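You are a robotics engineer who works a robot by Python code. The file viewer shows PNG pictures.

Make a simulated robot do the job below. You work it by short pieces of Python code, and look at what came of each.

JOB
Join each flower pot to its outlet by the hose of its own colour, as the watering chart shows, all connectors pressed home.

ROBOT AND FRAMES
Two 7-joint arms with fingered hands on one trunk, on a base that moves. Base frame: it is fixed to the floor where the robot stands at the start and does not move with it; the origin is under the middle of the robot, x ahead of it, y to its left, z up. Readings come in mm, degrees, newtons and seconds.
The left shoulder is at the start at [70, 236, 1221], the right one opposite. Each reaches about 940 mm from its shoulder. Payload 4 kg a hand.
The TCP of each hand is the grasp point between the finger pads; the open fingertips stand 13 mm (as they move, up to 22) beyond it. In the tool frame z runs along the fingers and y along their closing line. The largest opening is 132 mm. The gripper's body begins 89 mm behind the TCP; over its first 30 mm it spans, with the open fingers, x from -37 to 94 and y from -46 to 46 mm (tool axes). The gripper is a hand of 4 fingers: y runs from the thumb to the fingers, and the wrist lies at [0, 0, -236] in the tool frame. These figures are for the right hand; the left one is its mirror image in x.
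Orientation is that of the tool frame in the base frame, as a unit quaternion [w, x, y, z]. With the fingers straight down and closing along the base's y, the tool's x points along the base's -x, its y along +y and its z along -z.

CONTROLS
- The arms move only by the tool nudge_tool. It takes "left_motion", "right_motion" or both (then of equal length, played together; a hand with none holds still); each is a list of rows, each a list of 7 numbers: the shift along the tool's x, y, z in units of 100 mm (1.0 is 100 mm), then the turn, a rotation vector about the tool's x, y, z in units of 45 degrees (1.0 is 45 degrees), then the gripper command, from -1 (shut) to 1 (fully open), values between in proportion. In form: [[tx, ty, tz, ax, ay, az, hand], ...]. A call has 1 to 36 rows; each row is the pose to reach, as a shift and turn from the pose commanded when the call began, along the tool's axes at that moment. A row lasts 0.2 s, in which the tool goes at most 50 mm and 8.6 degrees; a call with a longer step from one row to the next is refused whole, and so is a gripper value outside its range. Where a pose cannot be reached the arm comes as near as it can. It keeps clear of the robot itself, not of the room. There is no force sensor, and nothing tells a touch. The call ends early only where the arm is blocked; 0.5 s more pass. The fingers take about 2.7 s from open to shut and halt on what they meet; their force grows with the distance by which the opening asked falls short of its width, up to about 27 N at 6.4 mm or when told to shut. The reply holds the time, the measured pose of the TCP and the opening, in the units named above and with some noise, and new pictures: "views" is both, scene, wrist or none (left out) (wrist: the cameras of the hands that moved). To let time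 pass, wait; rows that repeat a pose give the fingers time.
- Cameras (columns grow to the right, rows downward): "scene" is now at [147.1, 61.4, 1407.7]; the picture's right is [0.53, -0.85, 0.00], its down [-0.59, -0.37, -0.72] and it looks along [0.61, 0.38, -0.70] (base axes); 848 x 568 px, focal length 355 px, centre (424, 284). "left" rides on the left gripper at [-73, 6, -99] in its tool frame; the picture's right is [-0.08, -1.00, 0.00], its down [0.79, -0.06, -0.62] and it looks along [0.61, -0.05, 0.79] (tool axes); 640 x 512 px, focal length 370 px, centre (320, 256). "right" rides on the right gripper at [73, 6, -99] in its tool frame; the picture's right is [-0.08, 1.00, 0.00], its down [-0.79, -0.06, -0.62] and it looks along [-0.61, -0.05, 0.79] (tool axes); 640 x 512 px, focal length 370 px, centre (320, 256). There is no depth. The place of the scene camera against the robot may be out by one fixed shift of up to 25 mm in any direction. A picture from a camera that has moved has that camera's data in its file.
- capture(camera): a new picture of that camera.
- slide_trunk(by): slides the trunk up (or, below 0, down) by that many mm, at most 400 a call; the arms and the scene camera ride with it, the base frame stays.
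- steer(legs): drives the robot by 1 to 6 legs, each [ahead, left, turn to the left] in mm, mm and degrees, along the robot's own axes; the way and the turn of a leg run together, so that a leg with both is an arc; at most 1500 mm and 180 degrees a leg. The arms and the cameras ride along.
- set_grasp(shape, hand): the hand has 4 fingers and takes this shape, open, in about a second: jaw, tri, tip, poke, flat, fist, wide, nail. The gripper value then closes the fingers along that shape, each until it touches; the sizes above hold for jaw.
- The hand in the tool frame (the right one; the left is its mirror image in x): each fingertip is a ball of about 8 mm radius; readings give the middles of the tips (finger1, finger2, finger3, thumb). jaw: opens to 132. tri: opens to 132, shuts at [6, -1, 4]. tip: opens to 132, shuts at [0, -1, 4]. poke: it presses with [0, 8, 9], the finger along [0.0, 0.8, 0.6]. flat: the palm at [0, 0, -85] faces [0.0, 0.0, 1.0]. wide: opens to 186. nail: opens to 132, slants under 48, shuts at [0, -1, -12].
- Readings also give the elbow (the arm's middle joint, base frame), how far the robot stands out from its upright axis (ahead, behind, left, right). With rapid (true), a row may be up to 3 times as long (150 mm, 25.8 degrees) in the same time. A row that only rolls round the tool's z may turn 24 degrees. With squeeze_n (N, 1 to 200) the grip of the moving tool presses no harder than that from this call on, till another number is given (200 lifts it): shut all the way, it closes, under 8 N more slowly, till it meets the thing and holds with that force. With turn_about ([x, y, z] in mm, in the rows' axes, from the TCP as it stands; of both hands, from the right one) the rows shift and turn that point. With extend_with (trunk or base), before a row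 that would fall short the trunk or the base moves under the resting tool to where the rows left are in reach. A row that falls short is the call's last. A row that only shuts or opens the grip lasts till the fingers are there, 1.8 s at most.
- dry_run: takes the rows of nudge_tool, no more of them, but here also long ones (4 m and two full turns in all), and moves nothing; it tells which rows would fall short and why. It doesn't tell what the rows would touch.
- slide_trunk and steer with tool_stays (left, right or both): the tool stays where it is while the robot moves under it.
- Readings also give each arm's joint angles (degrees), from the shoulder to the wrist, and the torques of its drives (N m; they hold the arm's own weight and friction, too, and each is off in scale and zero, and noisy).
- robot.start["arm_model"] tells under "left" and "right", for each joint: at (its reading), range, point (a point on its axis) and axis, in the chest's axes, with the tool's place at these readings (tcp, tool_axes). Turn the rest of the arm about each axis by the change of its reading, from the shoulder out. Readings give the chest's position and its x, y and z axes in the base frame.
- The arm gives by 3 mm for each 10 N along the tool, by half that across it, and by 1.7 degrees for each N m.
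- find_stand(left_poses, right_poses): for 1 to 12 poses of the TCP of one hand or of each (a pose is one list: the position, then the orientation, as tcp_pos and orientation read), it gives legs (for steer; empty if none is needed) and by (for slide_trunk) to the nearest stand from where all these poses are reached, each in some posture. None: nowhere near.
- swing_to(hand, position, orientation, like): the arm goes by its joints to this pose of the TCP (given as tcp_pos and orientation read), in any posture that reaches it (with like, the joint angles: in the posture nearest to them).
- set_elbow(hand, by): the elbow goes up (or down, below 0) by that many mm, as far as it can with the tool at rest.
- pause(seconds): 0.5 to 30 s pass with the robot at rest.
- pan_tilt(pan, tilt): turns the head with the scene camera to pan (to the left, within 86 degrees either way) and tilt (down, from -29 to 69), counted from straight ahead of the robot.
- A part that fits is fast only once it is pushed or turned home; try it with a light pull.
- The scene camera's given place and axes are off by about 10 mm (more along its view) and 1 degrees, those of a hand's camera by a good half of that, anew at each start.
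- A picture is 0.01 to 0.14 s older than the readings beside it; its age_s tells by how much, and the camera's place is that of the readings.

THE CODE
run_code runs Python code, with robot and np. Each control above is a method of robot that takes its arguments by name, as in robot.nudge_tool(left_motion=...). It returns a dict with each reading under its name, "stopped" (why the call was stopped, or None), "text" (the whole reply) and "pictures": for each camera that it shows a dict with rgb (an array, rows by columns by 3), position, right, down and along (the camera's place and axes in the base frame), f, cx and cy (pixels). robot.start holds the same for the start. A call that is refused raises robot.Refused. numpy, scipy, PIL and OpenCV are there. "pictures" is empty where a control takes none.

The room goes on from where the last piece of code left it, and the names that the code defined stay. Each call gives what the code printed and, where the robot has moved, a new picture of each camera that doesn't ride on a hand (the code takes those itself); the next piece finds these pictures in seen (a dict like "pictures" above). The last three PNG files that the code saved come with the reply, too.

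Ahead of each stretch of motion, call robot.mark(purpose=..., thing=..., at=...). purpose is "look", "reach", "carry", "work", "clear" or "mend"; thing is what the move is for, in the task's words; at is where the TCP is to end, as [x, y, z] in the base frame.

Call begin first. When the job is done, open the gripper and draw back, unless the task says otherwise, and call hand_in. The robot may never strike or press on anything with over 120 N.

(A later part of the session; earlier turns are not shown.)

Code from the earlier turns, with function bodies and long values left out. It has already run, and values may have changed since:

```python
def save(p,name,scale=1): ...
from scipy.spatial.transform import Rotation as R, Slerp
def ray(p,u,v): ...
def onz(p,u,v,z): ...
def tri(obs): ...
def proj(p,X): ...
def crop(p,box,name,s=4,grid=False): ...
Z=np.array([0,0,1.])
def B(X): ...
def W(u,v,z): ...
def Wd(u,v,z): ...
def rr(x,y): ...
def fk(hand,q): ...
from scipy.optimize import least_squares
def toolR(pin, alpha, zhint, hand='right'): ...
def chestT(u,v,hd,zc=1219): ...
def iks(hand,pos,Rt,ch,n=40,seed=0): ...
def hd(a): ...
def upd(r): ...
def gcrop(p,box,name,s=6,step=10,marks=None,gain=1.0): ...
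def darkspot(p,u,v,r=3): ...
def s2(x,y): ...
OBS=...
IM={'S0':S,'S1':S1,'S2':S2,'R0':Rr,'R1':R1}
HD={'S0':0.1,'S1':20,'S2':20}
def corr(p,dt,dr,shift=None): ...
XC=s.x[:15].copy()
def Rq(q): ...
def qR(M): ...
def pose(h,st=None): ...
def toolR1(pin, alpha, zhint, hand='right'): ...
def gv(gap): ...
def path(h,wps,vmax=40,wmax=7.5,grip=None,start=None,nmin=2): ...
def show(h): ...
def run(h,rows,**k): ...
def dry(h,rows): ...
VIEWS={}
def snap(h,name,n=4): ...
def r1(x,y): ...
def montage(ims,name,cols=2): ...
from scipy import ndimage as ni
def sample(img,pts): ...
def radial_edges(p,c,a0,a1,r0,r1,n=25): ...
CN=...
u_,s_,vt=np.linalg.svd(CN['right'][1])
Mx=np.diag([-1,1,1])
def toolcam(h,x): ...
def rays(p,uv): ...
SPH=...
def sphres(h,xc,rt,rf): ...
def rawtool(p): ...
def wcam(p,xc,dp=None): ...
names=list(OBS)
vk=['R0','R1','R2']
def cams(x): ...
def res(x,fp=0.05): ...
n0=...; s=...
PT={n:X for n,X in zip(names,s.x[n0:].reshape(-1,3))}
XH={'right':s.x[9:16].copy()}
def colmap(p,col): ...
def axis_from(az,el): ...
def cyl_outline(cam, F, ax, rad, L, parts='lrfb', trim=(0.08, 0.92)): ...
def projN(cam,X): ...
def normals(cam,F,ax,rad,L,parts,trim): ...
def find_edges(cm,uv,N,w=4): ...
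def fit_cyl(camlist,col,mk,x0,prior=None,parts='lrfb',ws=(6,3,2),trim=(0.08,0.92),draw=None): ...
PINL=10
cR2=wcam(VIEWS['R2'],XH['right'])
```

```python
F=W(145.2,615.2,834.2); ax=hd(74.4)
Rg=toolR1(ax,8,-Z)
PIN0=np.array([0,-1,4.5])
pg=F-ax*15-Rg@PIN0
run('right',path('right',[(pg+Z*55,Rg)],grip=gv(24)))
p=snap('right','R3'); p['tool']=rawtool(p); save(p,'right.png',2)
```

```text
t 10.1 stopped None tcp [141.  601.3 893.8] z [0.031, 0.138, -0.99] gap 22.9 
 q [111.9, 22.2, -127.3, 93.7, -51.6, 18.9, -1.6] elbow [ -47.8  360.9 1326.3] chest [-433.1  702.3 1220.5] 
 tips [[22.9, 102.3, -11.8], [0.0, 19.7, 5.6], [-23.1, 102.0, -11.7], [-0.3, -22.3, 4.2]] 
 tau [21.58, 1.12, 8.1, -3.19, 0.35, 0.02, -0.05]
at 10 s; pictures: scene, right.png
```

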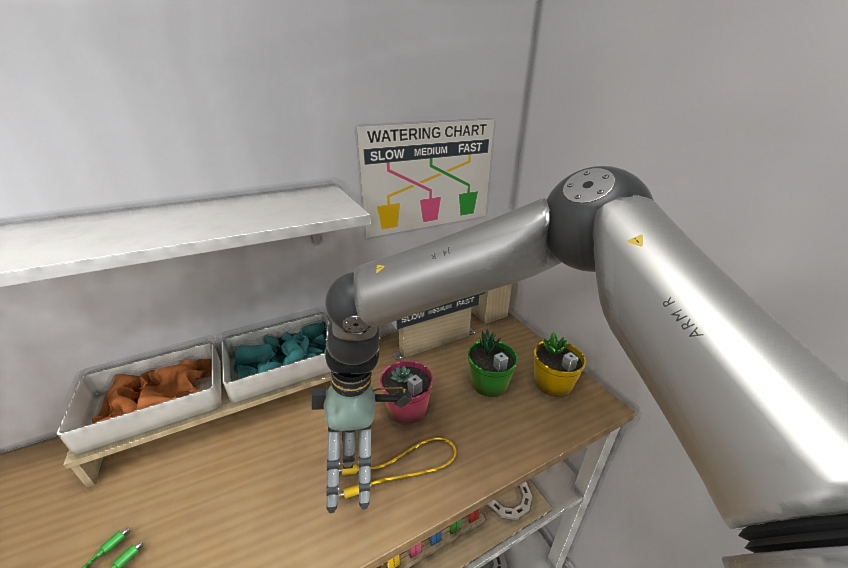

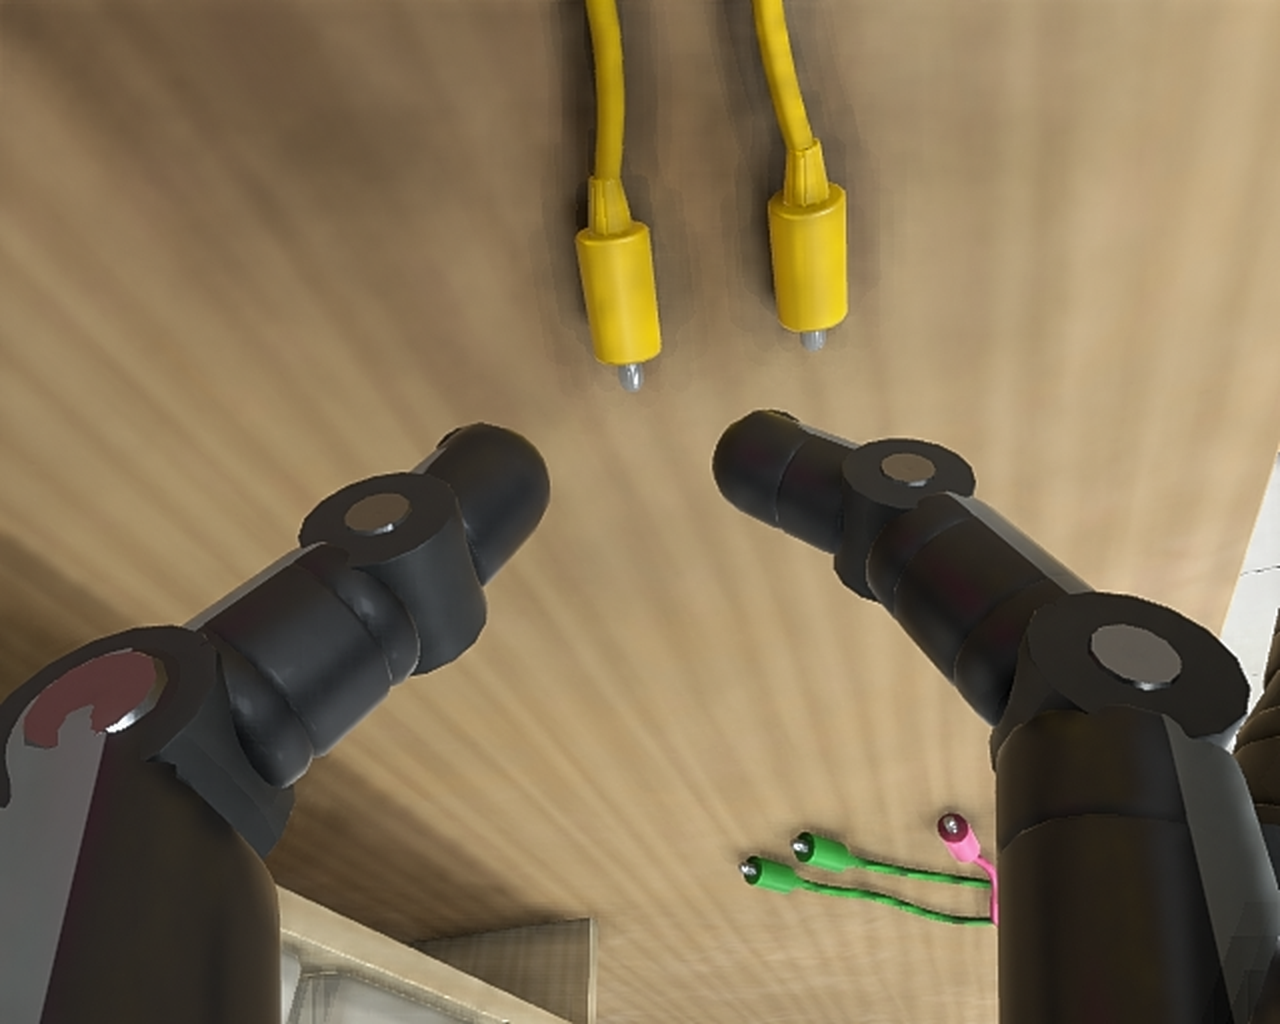

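```python
def colmap(p,col):
    a=p['rgb'].astype(float); r,g,b=a[...,0],a[...,1],a[...,2]
    if col=='y': return (r+g)/2-1.25*b
    if col=='g': return g-r
    if col=='p': return (r+b)/2-g*1.0
cR1=wcam(VIEWS['R1'],XH['right']);cR3=wcam(VIEWS['R3'],XH['right'])
for n,x0 in [('y2',[145.2,615.2,834.2,74.4,0,7.2,25]),('y1',[105.3,622.1,834,83,0,7.2,25])]:
    x,sd,e=fit_cyl([cR2,cR3],'y',lambda x:(W(*x[:3]),axis_from(x[3],x[4]),x[5],x[6]),x0,ws=(8,4,2,2),draw='a.png' if n=='y2' else 'b.png')
    print(n,np.round(x,2).tolist(),np.round(sd,2).tolist(),e)
gcrop(VIEWS['R3'],(275,60,435,205),'c.png',8)
```

```text
y2 [148.45, 619.47, 826.21, 76.47, 11.66, 7.43, 26.41] [0.15, 0.33, 0.56, 0.34, 1.77, 0.05, 0.19] 0.48196437754043986
y1 [106.6, 627.05, 822.59, 81.91, 0.16, 7.34, 26.14] [0.07, 0.2, 0.4, 0.29, 1.43, 0.03, 0.14] 0.26212058371930425
at 10 s; pictures: a.png, b.png, c.png
```

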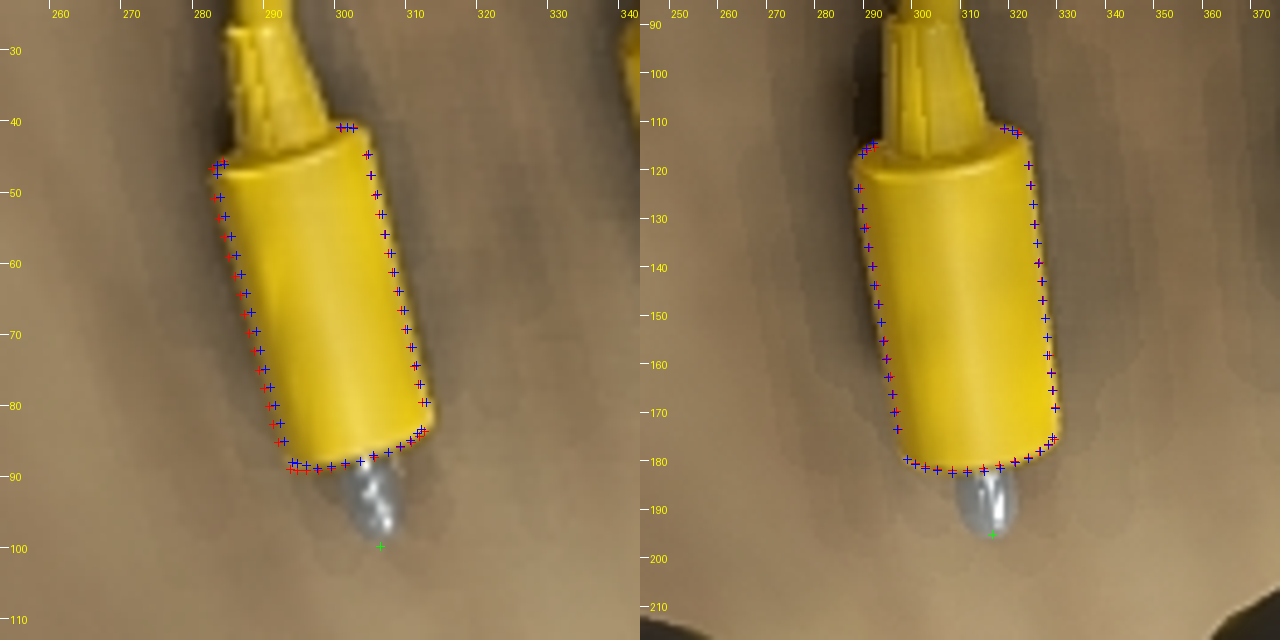

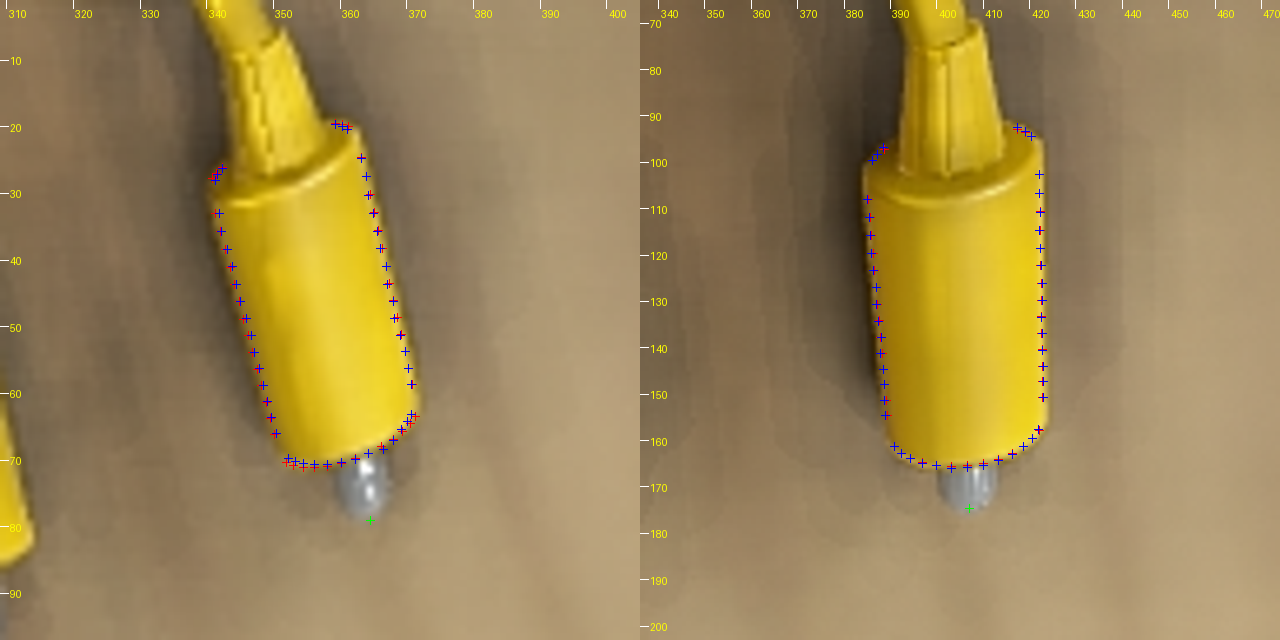

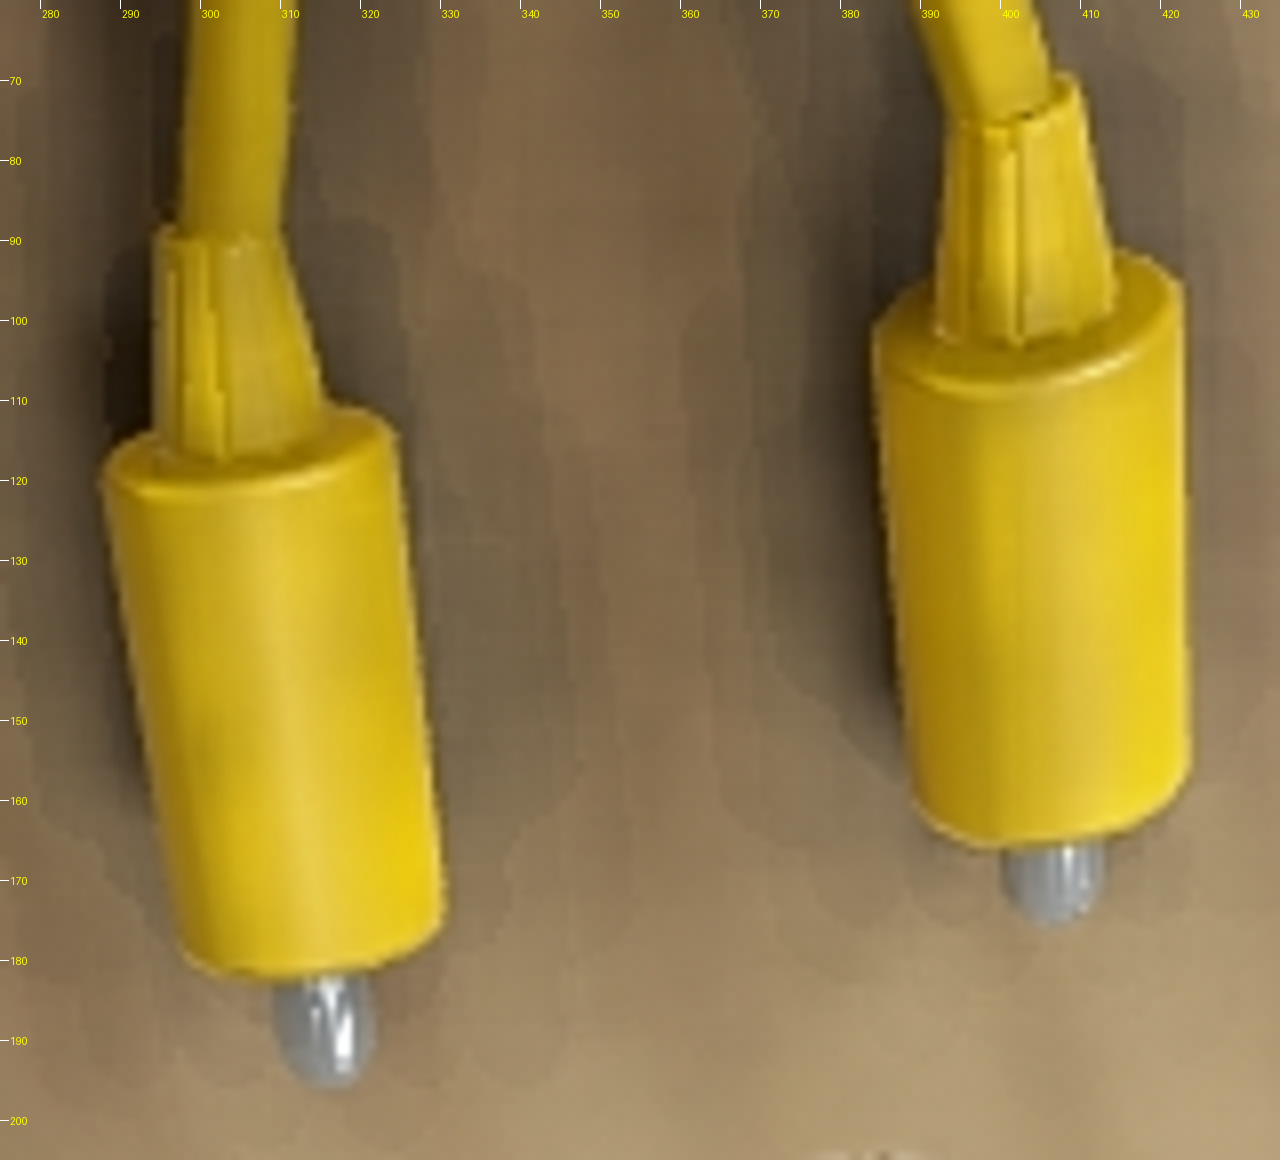

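```python
montage([gcrop(VIEWS['R3'],(360,395,505,470),None,9,gain=1.2),gcrop(VIEWS['R2'],(370,290,470,345),None,12,gain=1.2)],'a.png',1)
montage([gcrop(VIEWS['R1'],(425,120,505,265),None,8),gcrop(VIEWS['R1'],(455,295,540,400),None,8,gain=1.4)],'b.png',2)
montage([gcrop(VIEWS['R3'],(190,440,320,512),None,8,gain=1.5),gcrop(VIEWS['R2'],(270,340,400,460),None,7,gain=1.3)],'c.png',1)
```

```text
at 10 s; pictures: a.png, b.png, c.png
```

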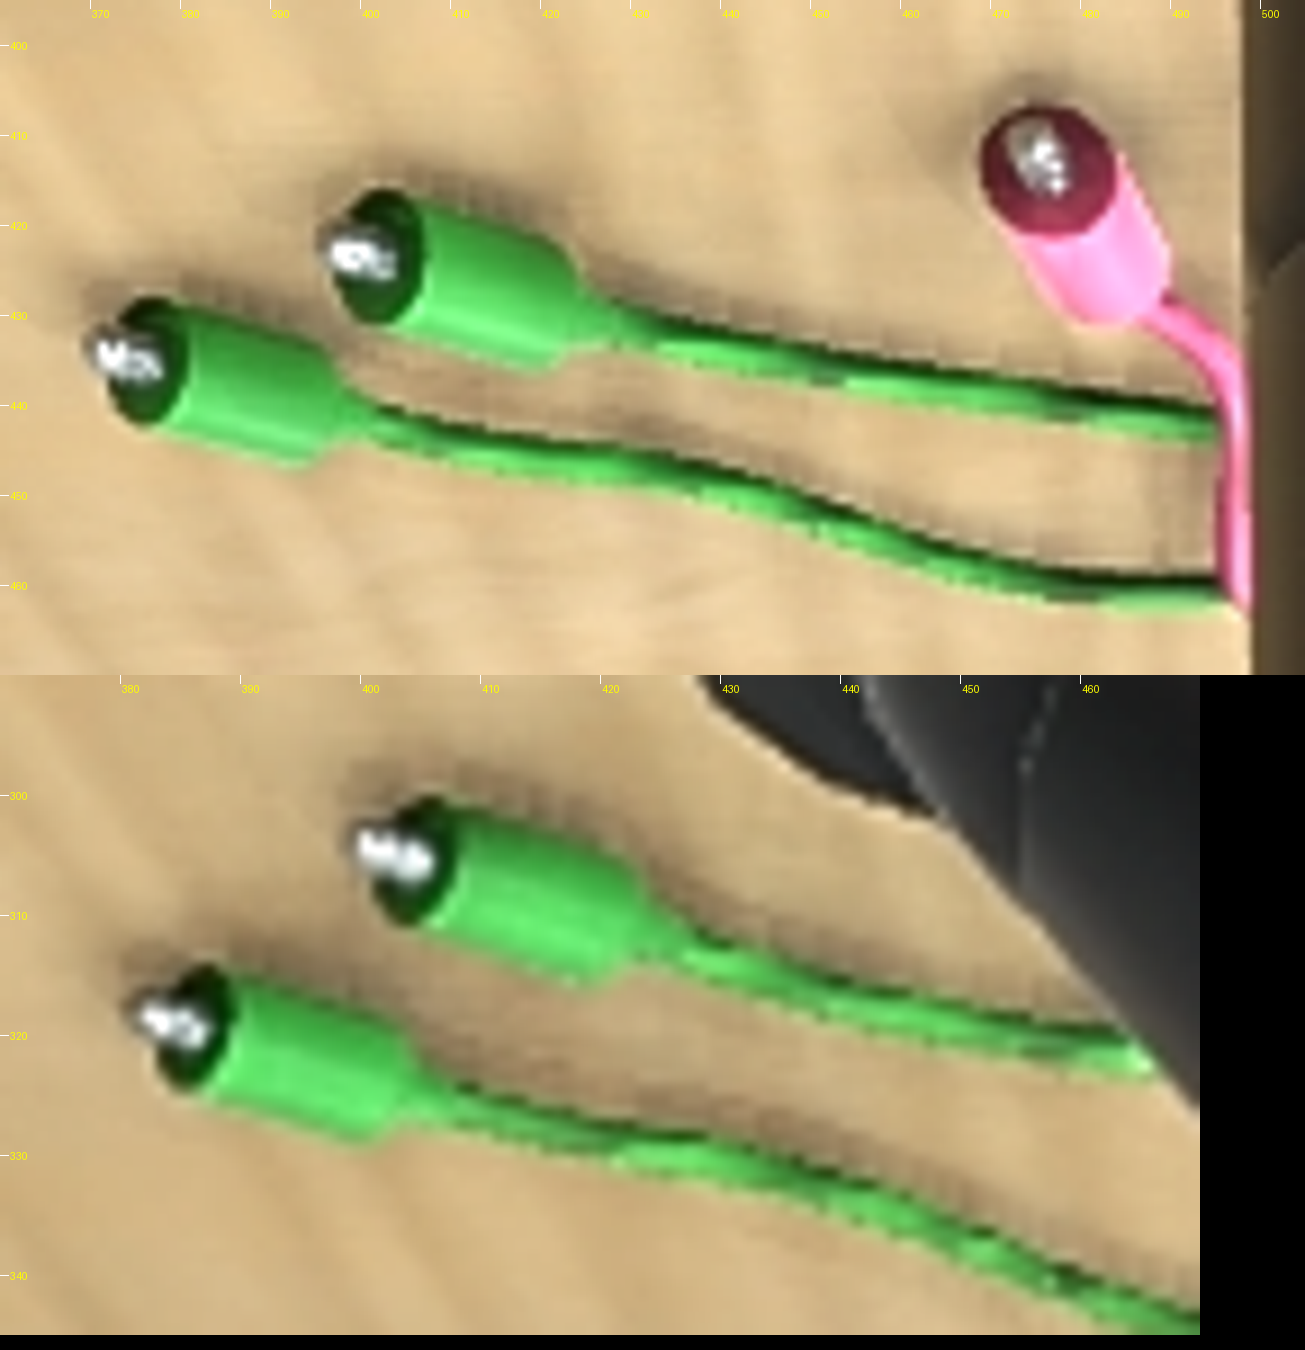

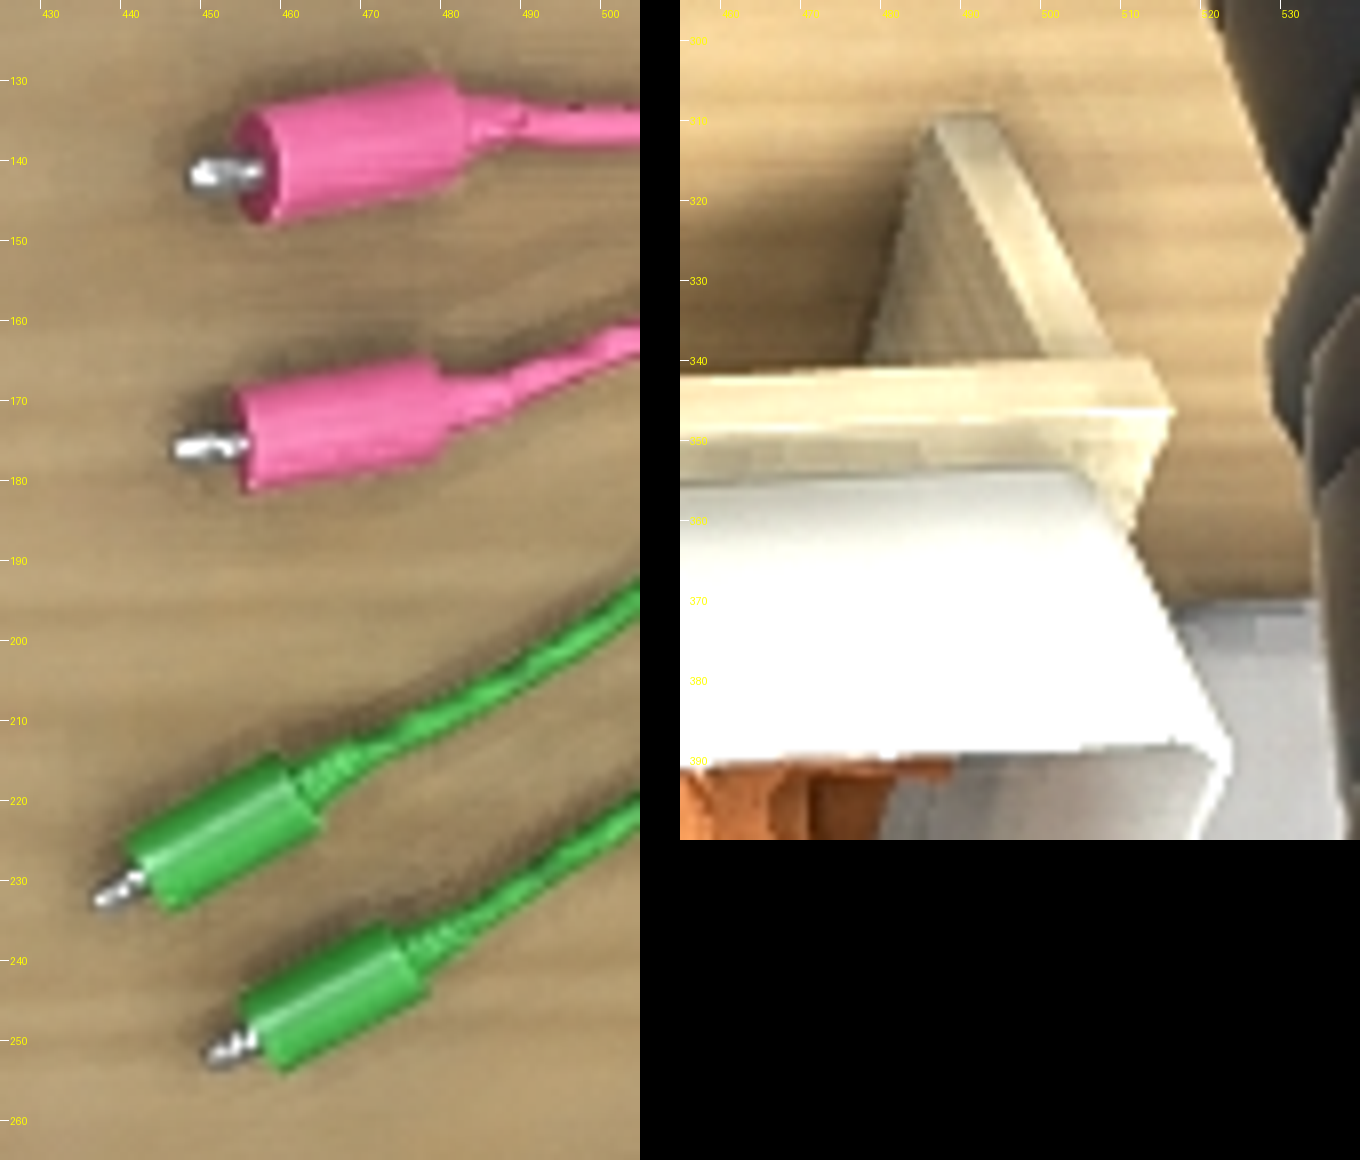

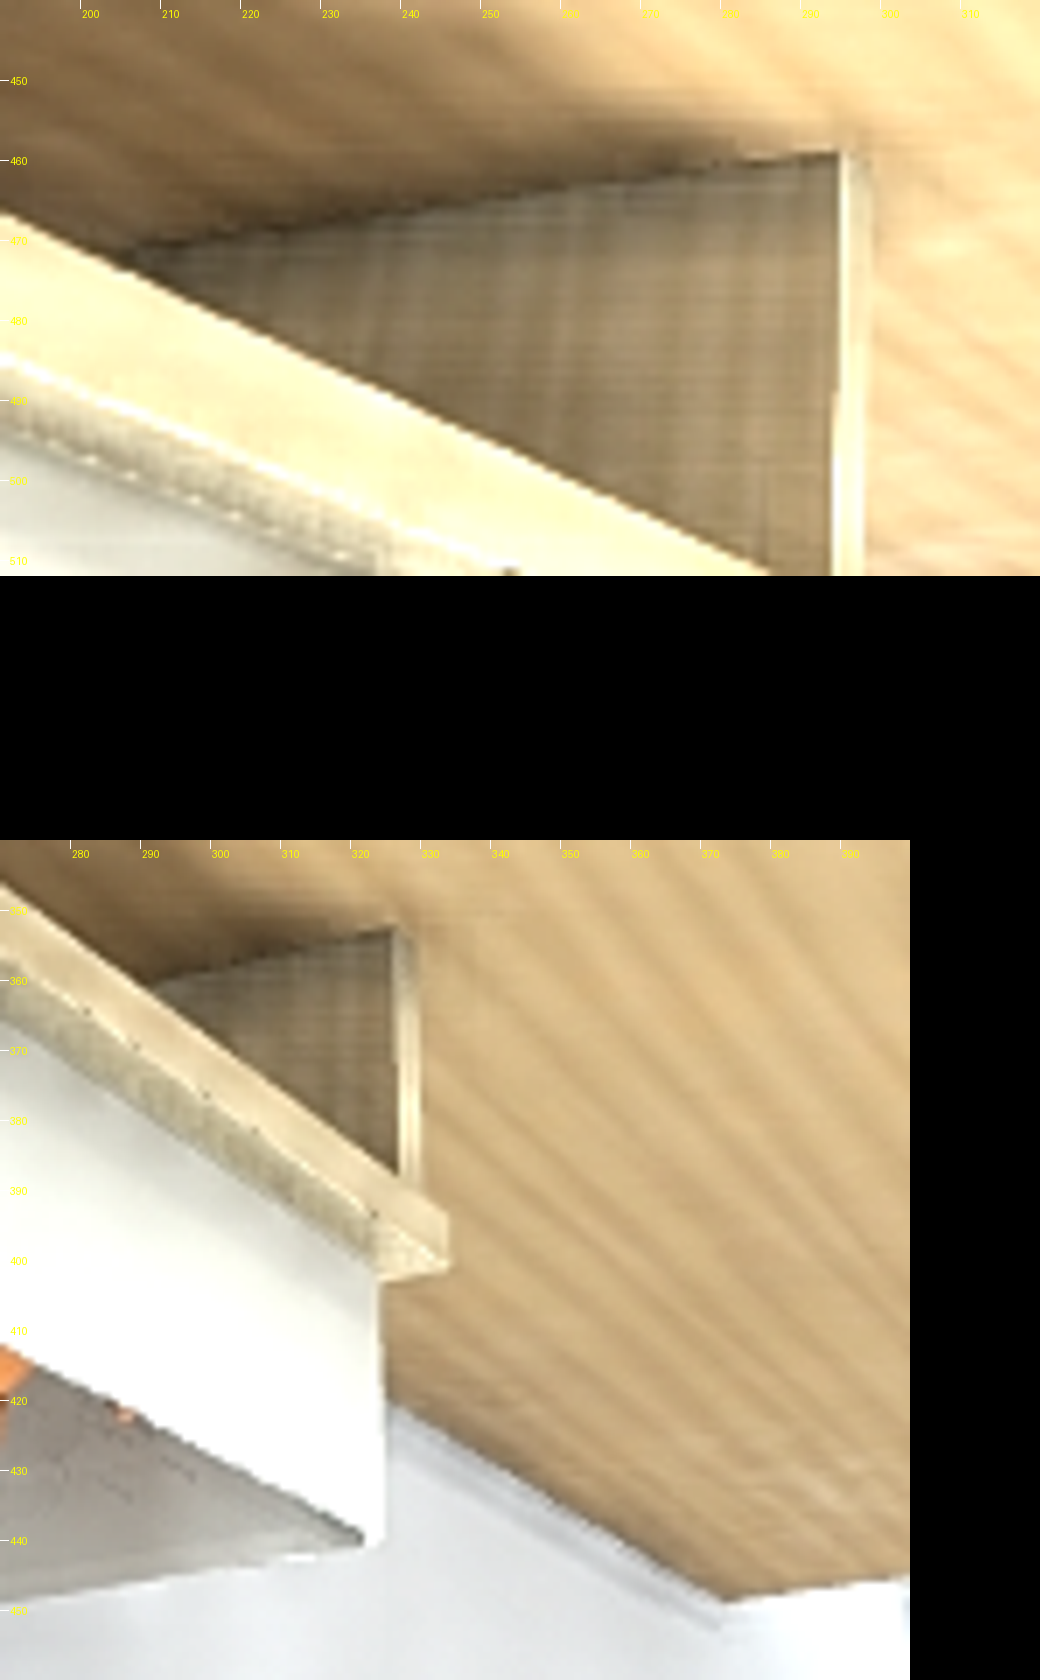

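```python
def projN(cam,X):
    d=np.atleast_2d(X)-cam['position']; z=d@cam['along']; a=(d@cam['right'])/z; b=(d@cam['down'])/z; k=1+cam.get('k1',0)*(a*a+b*b)
    return np.c_[cam['cx']+cam['f']*a*k,cam['cy']+cam['f']*b*k]
def rays(p,uv):
    uv=np.atleast_2d(np.array(uv,float)); a0=(uv[:,0]-p['cx'])/p['f']; b0=(uv[:,1]-p['cy'])/p['f']; a,b=a0,b0
    for i in range(6): k=1+p.get('k1',0)*(a*a+b*b); a,b=a0/k,b0/k
    d=np.array(p['along'])+np.outer(a,p['right'])+np.outer(b,p['down']); return d/np.linalg.norm(d,axis=1)[:,None]
def proj(p,X): return projN(p,np.array(X,float))[0]
def ray(p,u,v): return np.array(p['position'],float),rays(p,[[u,v]])[0]
def toolcam(h,x):
    c,M=CN[h]; M2=M@R.from_rotvec(np.radians(x[3:6])).as_matrix()
    return {'position':c+M@x[:3],'right':M2[:,0],'down':M2[:,1],'along':M2[:,2],'f':369.8*(1+(x[6] if len(x)>6 else 0)),'k1':(x[7] if len(x)>7 else 0),'cx':320.,'cy':256.}
SPH['right']+= [('t',radial_edges(VIEWS['R3'],(244,244),-70,35,22,38),[0,-22.0,4.2]),('f',radial_edges(VIEWS['R3'],(383,233),115,235,20,34),[0,19.6,5.1])]
FE={'right':{'g1F':[('R3',(402.0,423.6)),('R2',(405.0,305.5)),('R1',(443.7,229.7))],'g2F':[('R3',(376.4,435.1)),('R2',(386.4,319.4)),('R1',(457.7,249.6))],
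'p2F':[('R3',(476.4,413.9)),('R1',(455.6,175))],'legL':[('R1',(486.6,309.6)),('R2',(326,352.4)),('R3',(295,458.9))],'rackTL':[('R1',(516.7,346.4)),('R2',(334.3,400.9))],
'y1c':[('R0',rr(1175,113)),('R1',(150+365/12,180+247/12))],'y2c':[('R0',rr(1168,193)),('R1',(150+410/12,180+588/12))]}}
CY=[]
for n,x0 in [('y2',[148.45, 619.47, 826.21, 76.47, 11.66, 7.43, 26.41]),('y1',[106.6, 627.05, 822.59, 81.91, 0.16, 7.34, 26.14])]:
    for k,c in (('R2',cR2),('R3',cR3)):
        uv,N,lab=normals(c,W(*x0[:3]),axis_from(x0[3],x0[4]),x0[5],x0[6],'lrfb',(.08,.92)); E,Q=find_edges(colmap(c,'y'),uv,N,2.5); CY.append((n,k,E,N,Q>.25*np.median(Q)))
vk=['R0','R1','R2','R3']; fn=[n for n in FE['right'] if n[0]!='y']
def res(x,fp,kp):
    xc=x[:8]; dp=x[10:34].reshape(4,6); cy={'y2':x[34:39],'y1':x[39:44]}; rad,L,bias=x[44:47]; X=dict(zip(fn,x[47:].reshape(-1,3)))
    C={k:wcam(VIEWS[k],xc,dp[i]) for i,k in enumerate(vk)}
    o=[xc/np.array([5,5,12,.6,.6,.6,fp,kp]),(dp/np.array([.5,.5,.5,.1,.1,.1])).ravel(),np.clip(sphres('right',xc,x[8],x[9]),-.6,.6)/1.,[(x[8]-9.5)/.5,(x[9]-8.3)/.5,bias/.4]]
    for n in cy: X[n+'c']=W(*cy[n][:3])-axis_from(*cy[n][3:5])*L/2
    for n,ob in FE['right'].items():
        for k,uv in ob: o.append((proj(C[k],X[n])-uv)/.5)
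    for n,k,E,N,ok in CY:
        c=cy[n]; o.append((((projN(C[k],cyl_outline(C[k],W(*c[:3]),axis_from(c[3],c[4]),rad,L)[0])-E)*N).sum(1)+bias)[ok]/1.)
    zt=X['legL'][2]; o.append([(cy['y1'][2]-rad-zt)/1.,(X['g1F'][2]-rad-zt)/2,(X['g2F'][2]-rad-zt)/2])
    return np.concatenate(o)
Cc={k:wcam(VIEWS[k],XH['right']) for k in vk}
x0=np.r_[XH['right'],0,9.5,8.3,np.zeros(24),148.45, 619.47, 826.21, 76.47, 11.66,106.6, 627.05, 822.59, 81.91, 0.16,7.4,26,0,np.concatenate([tri([(Cc[k],*uv) for k,uv in FE['right'][n]])[0] for n in fn])]
SOL={}
for fp,kp in [(1e-4,1e-4),(.05,1e-4),(.05,.1)]:
    s=least_squares(res,x0,args=(fp,kp)); sd=np.sqrt(np.diag(np.linalg.inv(s.jac.T@s.jac))); SOL[(fp,kp)]=s.x
    print('cost',round(s.cost,1),np.round(s.x[:10],3).tolist(),np.round(sd[:8],3).tolist()); print(' cyl',np.round(s.x[34:47],2).tolist(),sd[36]); print(' ',[(n,B(X).round(1).tolist()) for n,X in zip(fn,s.x[47:].reshape(-1,3))]); print(np.round(s.x[10:34].reshape(4,6),2).tolist())
```

```text
cost 18.9 [1.725, 0.604, 14.301, 0.601, -0.264, 0.277, 0.0, 0.0, 9.437, 8.27] [0.462, 0.324, 0.739, 0.141, 0.137, 0.133, 0.0, 0.0]
 cyl [146.22, 614.99, 832.96, 76.01, 6.58, 106.18, 622.67, 829.26, 82.03, -1.97, 7.11, 25.25, -0.14] 1.5465953900288687
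  [('g1F', [168.4, 927.2, 829.7]), ('g2F', [201.1, 949.4, 829.7]), ('p2F', [94.9, 931.3, 829.5]), ('legL', [324.2, 1013.1, 822.5]), ('rackTL', [318.8, 1025.8, 896.8])]
[[0.04, -0.17, -0.08, -0.05, 0.0, -0.02], [0.03, 0.32, -0.07, 0.07, 0.0, 0.05], [0.55, -0.13, -0.14, -0.0, -0.06, -0.0], [-0.61, -0.02, 0.29, -0.04, 0.03, -0.01]]
cost 17.7 [1.514, 0.777, 13.221, 0.683, -0.189, 0.223, 0.008, 0.0, 9.37, 8.293] [0.487, 0.349, 1.012, 0.151, 0.146, 0.137, 0.005, 0.0]
 cyl [146.56, 615.57, 831.9, 76.13, 6.92, 106.31, 623.08, 828.28, 82.09, -2.53, 7.18, 25.45, -0.23] 1.7060641545026203
  [('g1F', [168.2, 926.7, 828.7]), ('g2F', [200.7, 948.7, 828.5]), ('p2F', [95.0, 930.8, 828.4]), ('legL', [322.9, 1011.9, 821.3]), ('rackTL', [317.8, 1024.8, 895.2])]
[[0.01, 0.01, 0.0, 0.0, -0.0, 0.01], [-0.03, 0.18, -0.08, 0.02, 0.02, 0.03], [0.54, -0.18, -0.07, -0.02, -0.07, -0.01], [-0.52, -0.0, 0.15, 0.0, 0.02, -0.01]]
cost 17.6 [1.538, 0.767, 13.191, 0.672, -0.195, 0.225, 0.007, 0.004, 9.363, 8.276] [0.494, 0.351, 1.02, 0.157, 0.148, 0.137, 0.007, 0.015]
 cyl [146.5, 615.46, 832.13, 76.14, 7.08, 106.28, 623.01, 828.43, 82.13, -2.53, 7.18, 25.4, -0.24] 1.9157713297561627
  [('g1F', [168.2, 926.7, 828.8]), ('g2F', [200.7, 948.8, 828.7]), ('p2F', [95.0, 930.9, 828.5]), ('legL', [323.0, 1011.9, 821.4]), ('rackTL', [317.7, 1024.7, 895.4])]
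[[0.02, 0.01, 0.0, 0.0, -0.01, 0.01], [-0.02, 0.18, -0.07, 0.03, 0.02, 0.03], [0.54, -0.21, -0.08, -0.03, -0.07, -0.01], [-0.53, 0.02, 0.15, 0.01, 0.02, -0.01]]
at 10 s; pictures: none, as the robot has not moved
```

```python
xs=SOL[(1e-4,1e-4)]; XH['right']=xs[:8].copy(); RAD,LEN=7.15,25.3; ZT=822
F=W(146.3,615.2,832.6); ax=axis_from(76.1,8)
Rg=toolR1(ax,8,-Z)
pg=F-ax*15.5-Rg@PIN0; pg[2]=ZT+9.3+4.3; print(B(pg))
run('right',path('right',[(pg,Rg)],vmax=22))
p=snap('right','R4'); p['tool']=rawtool(p); save(p,'right.png',2)
c=wcam(p,XH['right'])
x,sd,e=fit_cyl([c],'y',lambda x:(W(*x[:3]),axis_from(x[3],x[4]),RAD,LEN),[146.3,615.2,832.6,76.1,8],ws=(8,4,2,2),draw='a.png')
print(np.round(x,2).tolist(),np.round(sd,2).tolist(),e); t,Rt=p['tool']; print('in tool',Rt.T@(W(*x[:3])-axis_from(x[3],x[4])*15.5-t))
```

```text
[141.3 599.3 835.6]
t 11.4 stopped None tcp [141.6 598.9 836.8] z [0.072, 0.259, -0.963] gap 22.7 
 q [102.1, 29.0, -124.7, 93.8, -44.9, 11.0, -8.9] elbow [ -48.1  319.2 1269. ] chest [-433.3  701.8 1222. ] 
 tips [[22.9, 102.3, -11.8], [0.0, 19.7, 5.6], [-23.1, 102.0, -11.7], [-0.7, -22.2, 4.3]] 
 tau [21.19, 0.85, 8.38, -1.96, 0.56, 0.07, -0.1]
[146.07, 613.98, 833.32, 76.2, 8.35] [0.09, 0.25, 0.15, 0.2, 0.78] 0.16989923454933842
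in tool [ 0.7 -0.4  5.2]
at 11 s; pictures: scene, right.png, a.png
```

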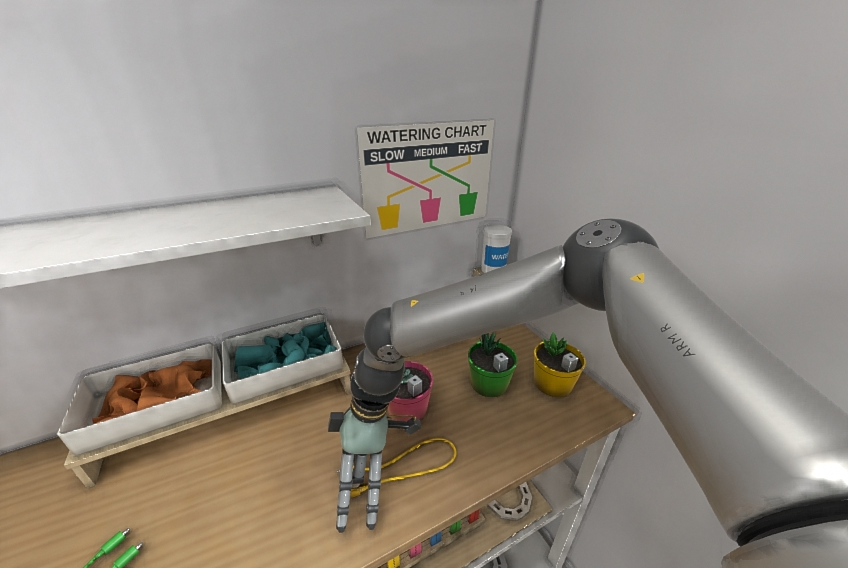

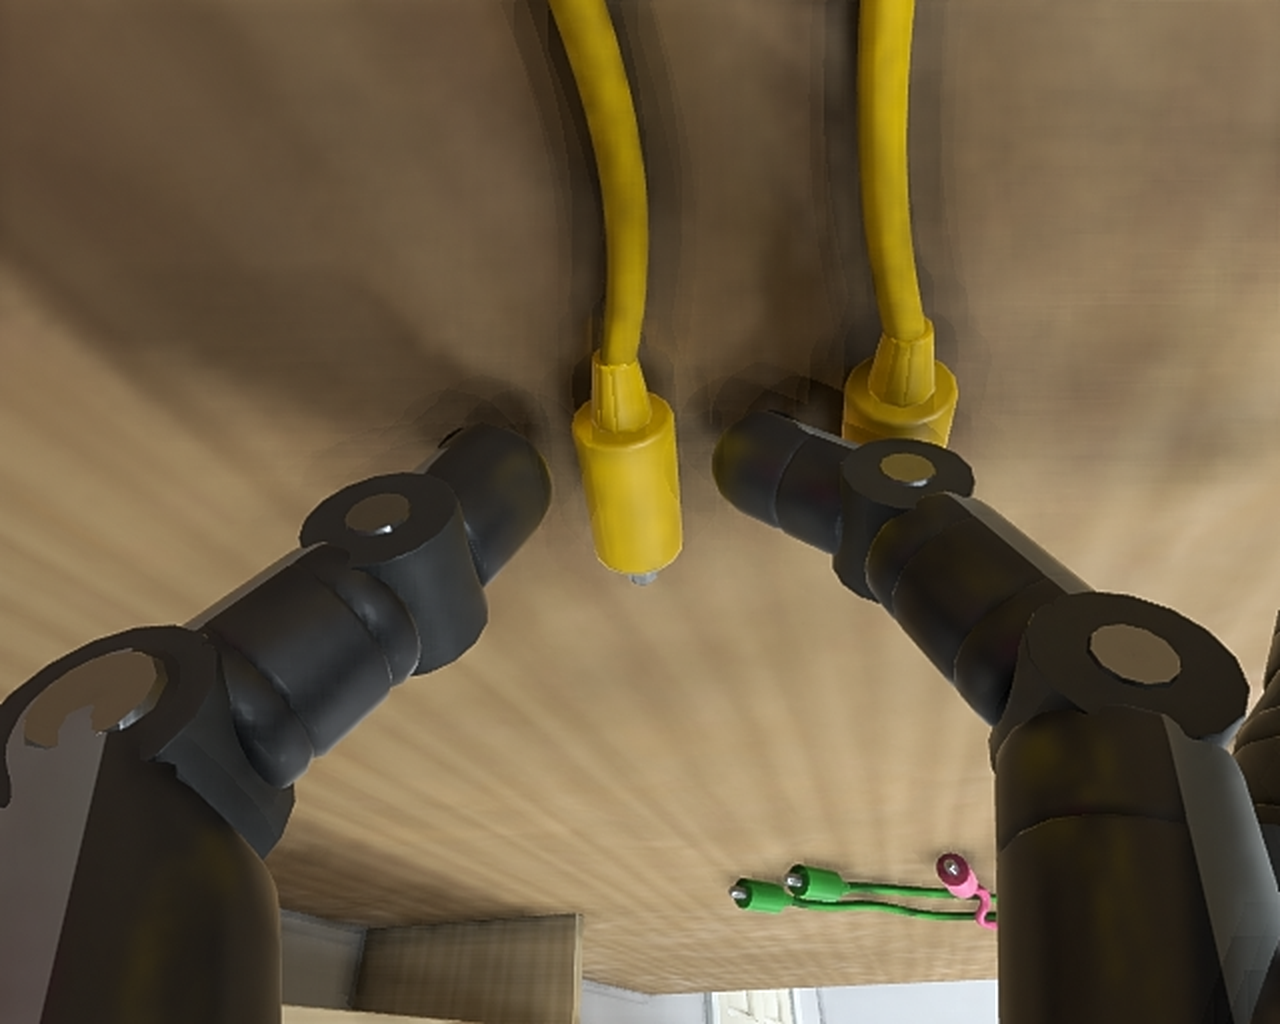

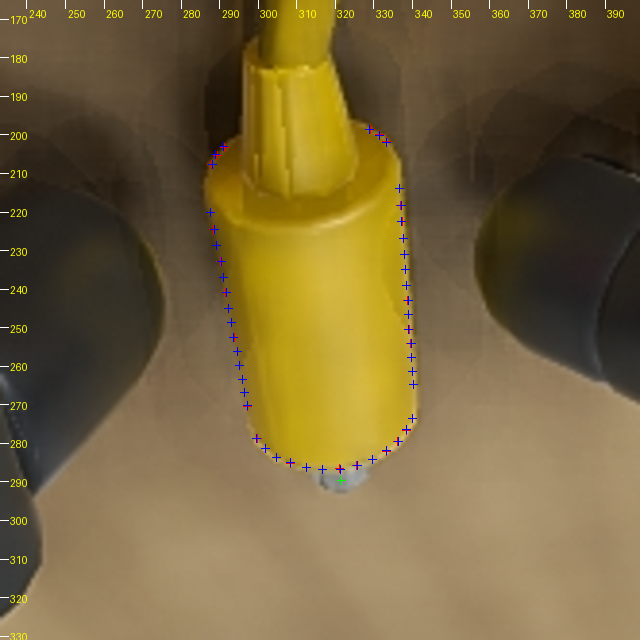

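```python
run('right',[[0,0,0,0,0,0,-1.0]])
def inhand(h,col,name,x0=None,draw='a.png',parts='lrfb'):
    p=snap(h,name); p['tool']=rawtool(p); c=dict(toolcam(h,XH[h]),rgb=p['rgb']); sg=-1 if h=='right' else 1
    def mk(x):
        a,b=np.radians(x[3:5]); ax=np.array([sg*np.cos(a)*np.cos(b),np.sin(b),np.sin(a)*np.cos(b)]); return np.array(x[:3]),ax,RAD,LEN
    x,sd,e=fit_cyl([c],col,mk,x0,ws=(8,4,2,2),draw=draw,parts=parts)
    F,ax,_,_=mk(x); s_=(F-PIN0)@ax
    print('in hand: F,alpha,beta',np.round(x,2).tolist(),'sd',np.round(sd,2).tolist(),'rms',round(e,2),'| pinch %.1f behind face, axis offset'%s_,np.round(F-ax*s_-PIN0,2).tolist(),'pin tip',np.round(F+ax*PINL,2).tolist())
    return p,x,F,ax
p,xh,Fh,axh=inhand('right','y','R5',[-14.7,-0.5,7.3,8,0]); save(p,'right.png',2)
```

```text
t 12.5 stopped None tcp [141.5 599.1 836.8] z [0.072, 0.259, -0.963] gap 8.1 
 q [102.1, 28.9, -124.7, 93.9, -44.9, 11.0, -8.9] elbow [ -48.1  319.2 1269. ] chest [-433.3  701.8 1221.9] 
 tips [[23.1, 97.7, -7.8], [0.6, 11.0, 5.3], [-23.7, 97.9, -8.3], [0.3, -13.4, 3.5]] 
 tau [20.75, 0.12, 8.5, -2.45, 0.56, 0.07, -0.04]
in hand: F,alpha,beta [-16.64, -0.19, 9.73, 1.37, 0.17] sd [0.42, 0.07, 0.36, 1.66, 0.32] rms 0.66 | pinch 16.8 behind face, axis offset [0.12, 0.76, 4.82] pin tip [-26.64, -0.16, 9.97]
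at 13 s; pictures: scene, a.png, right.png
```

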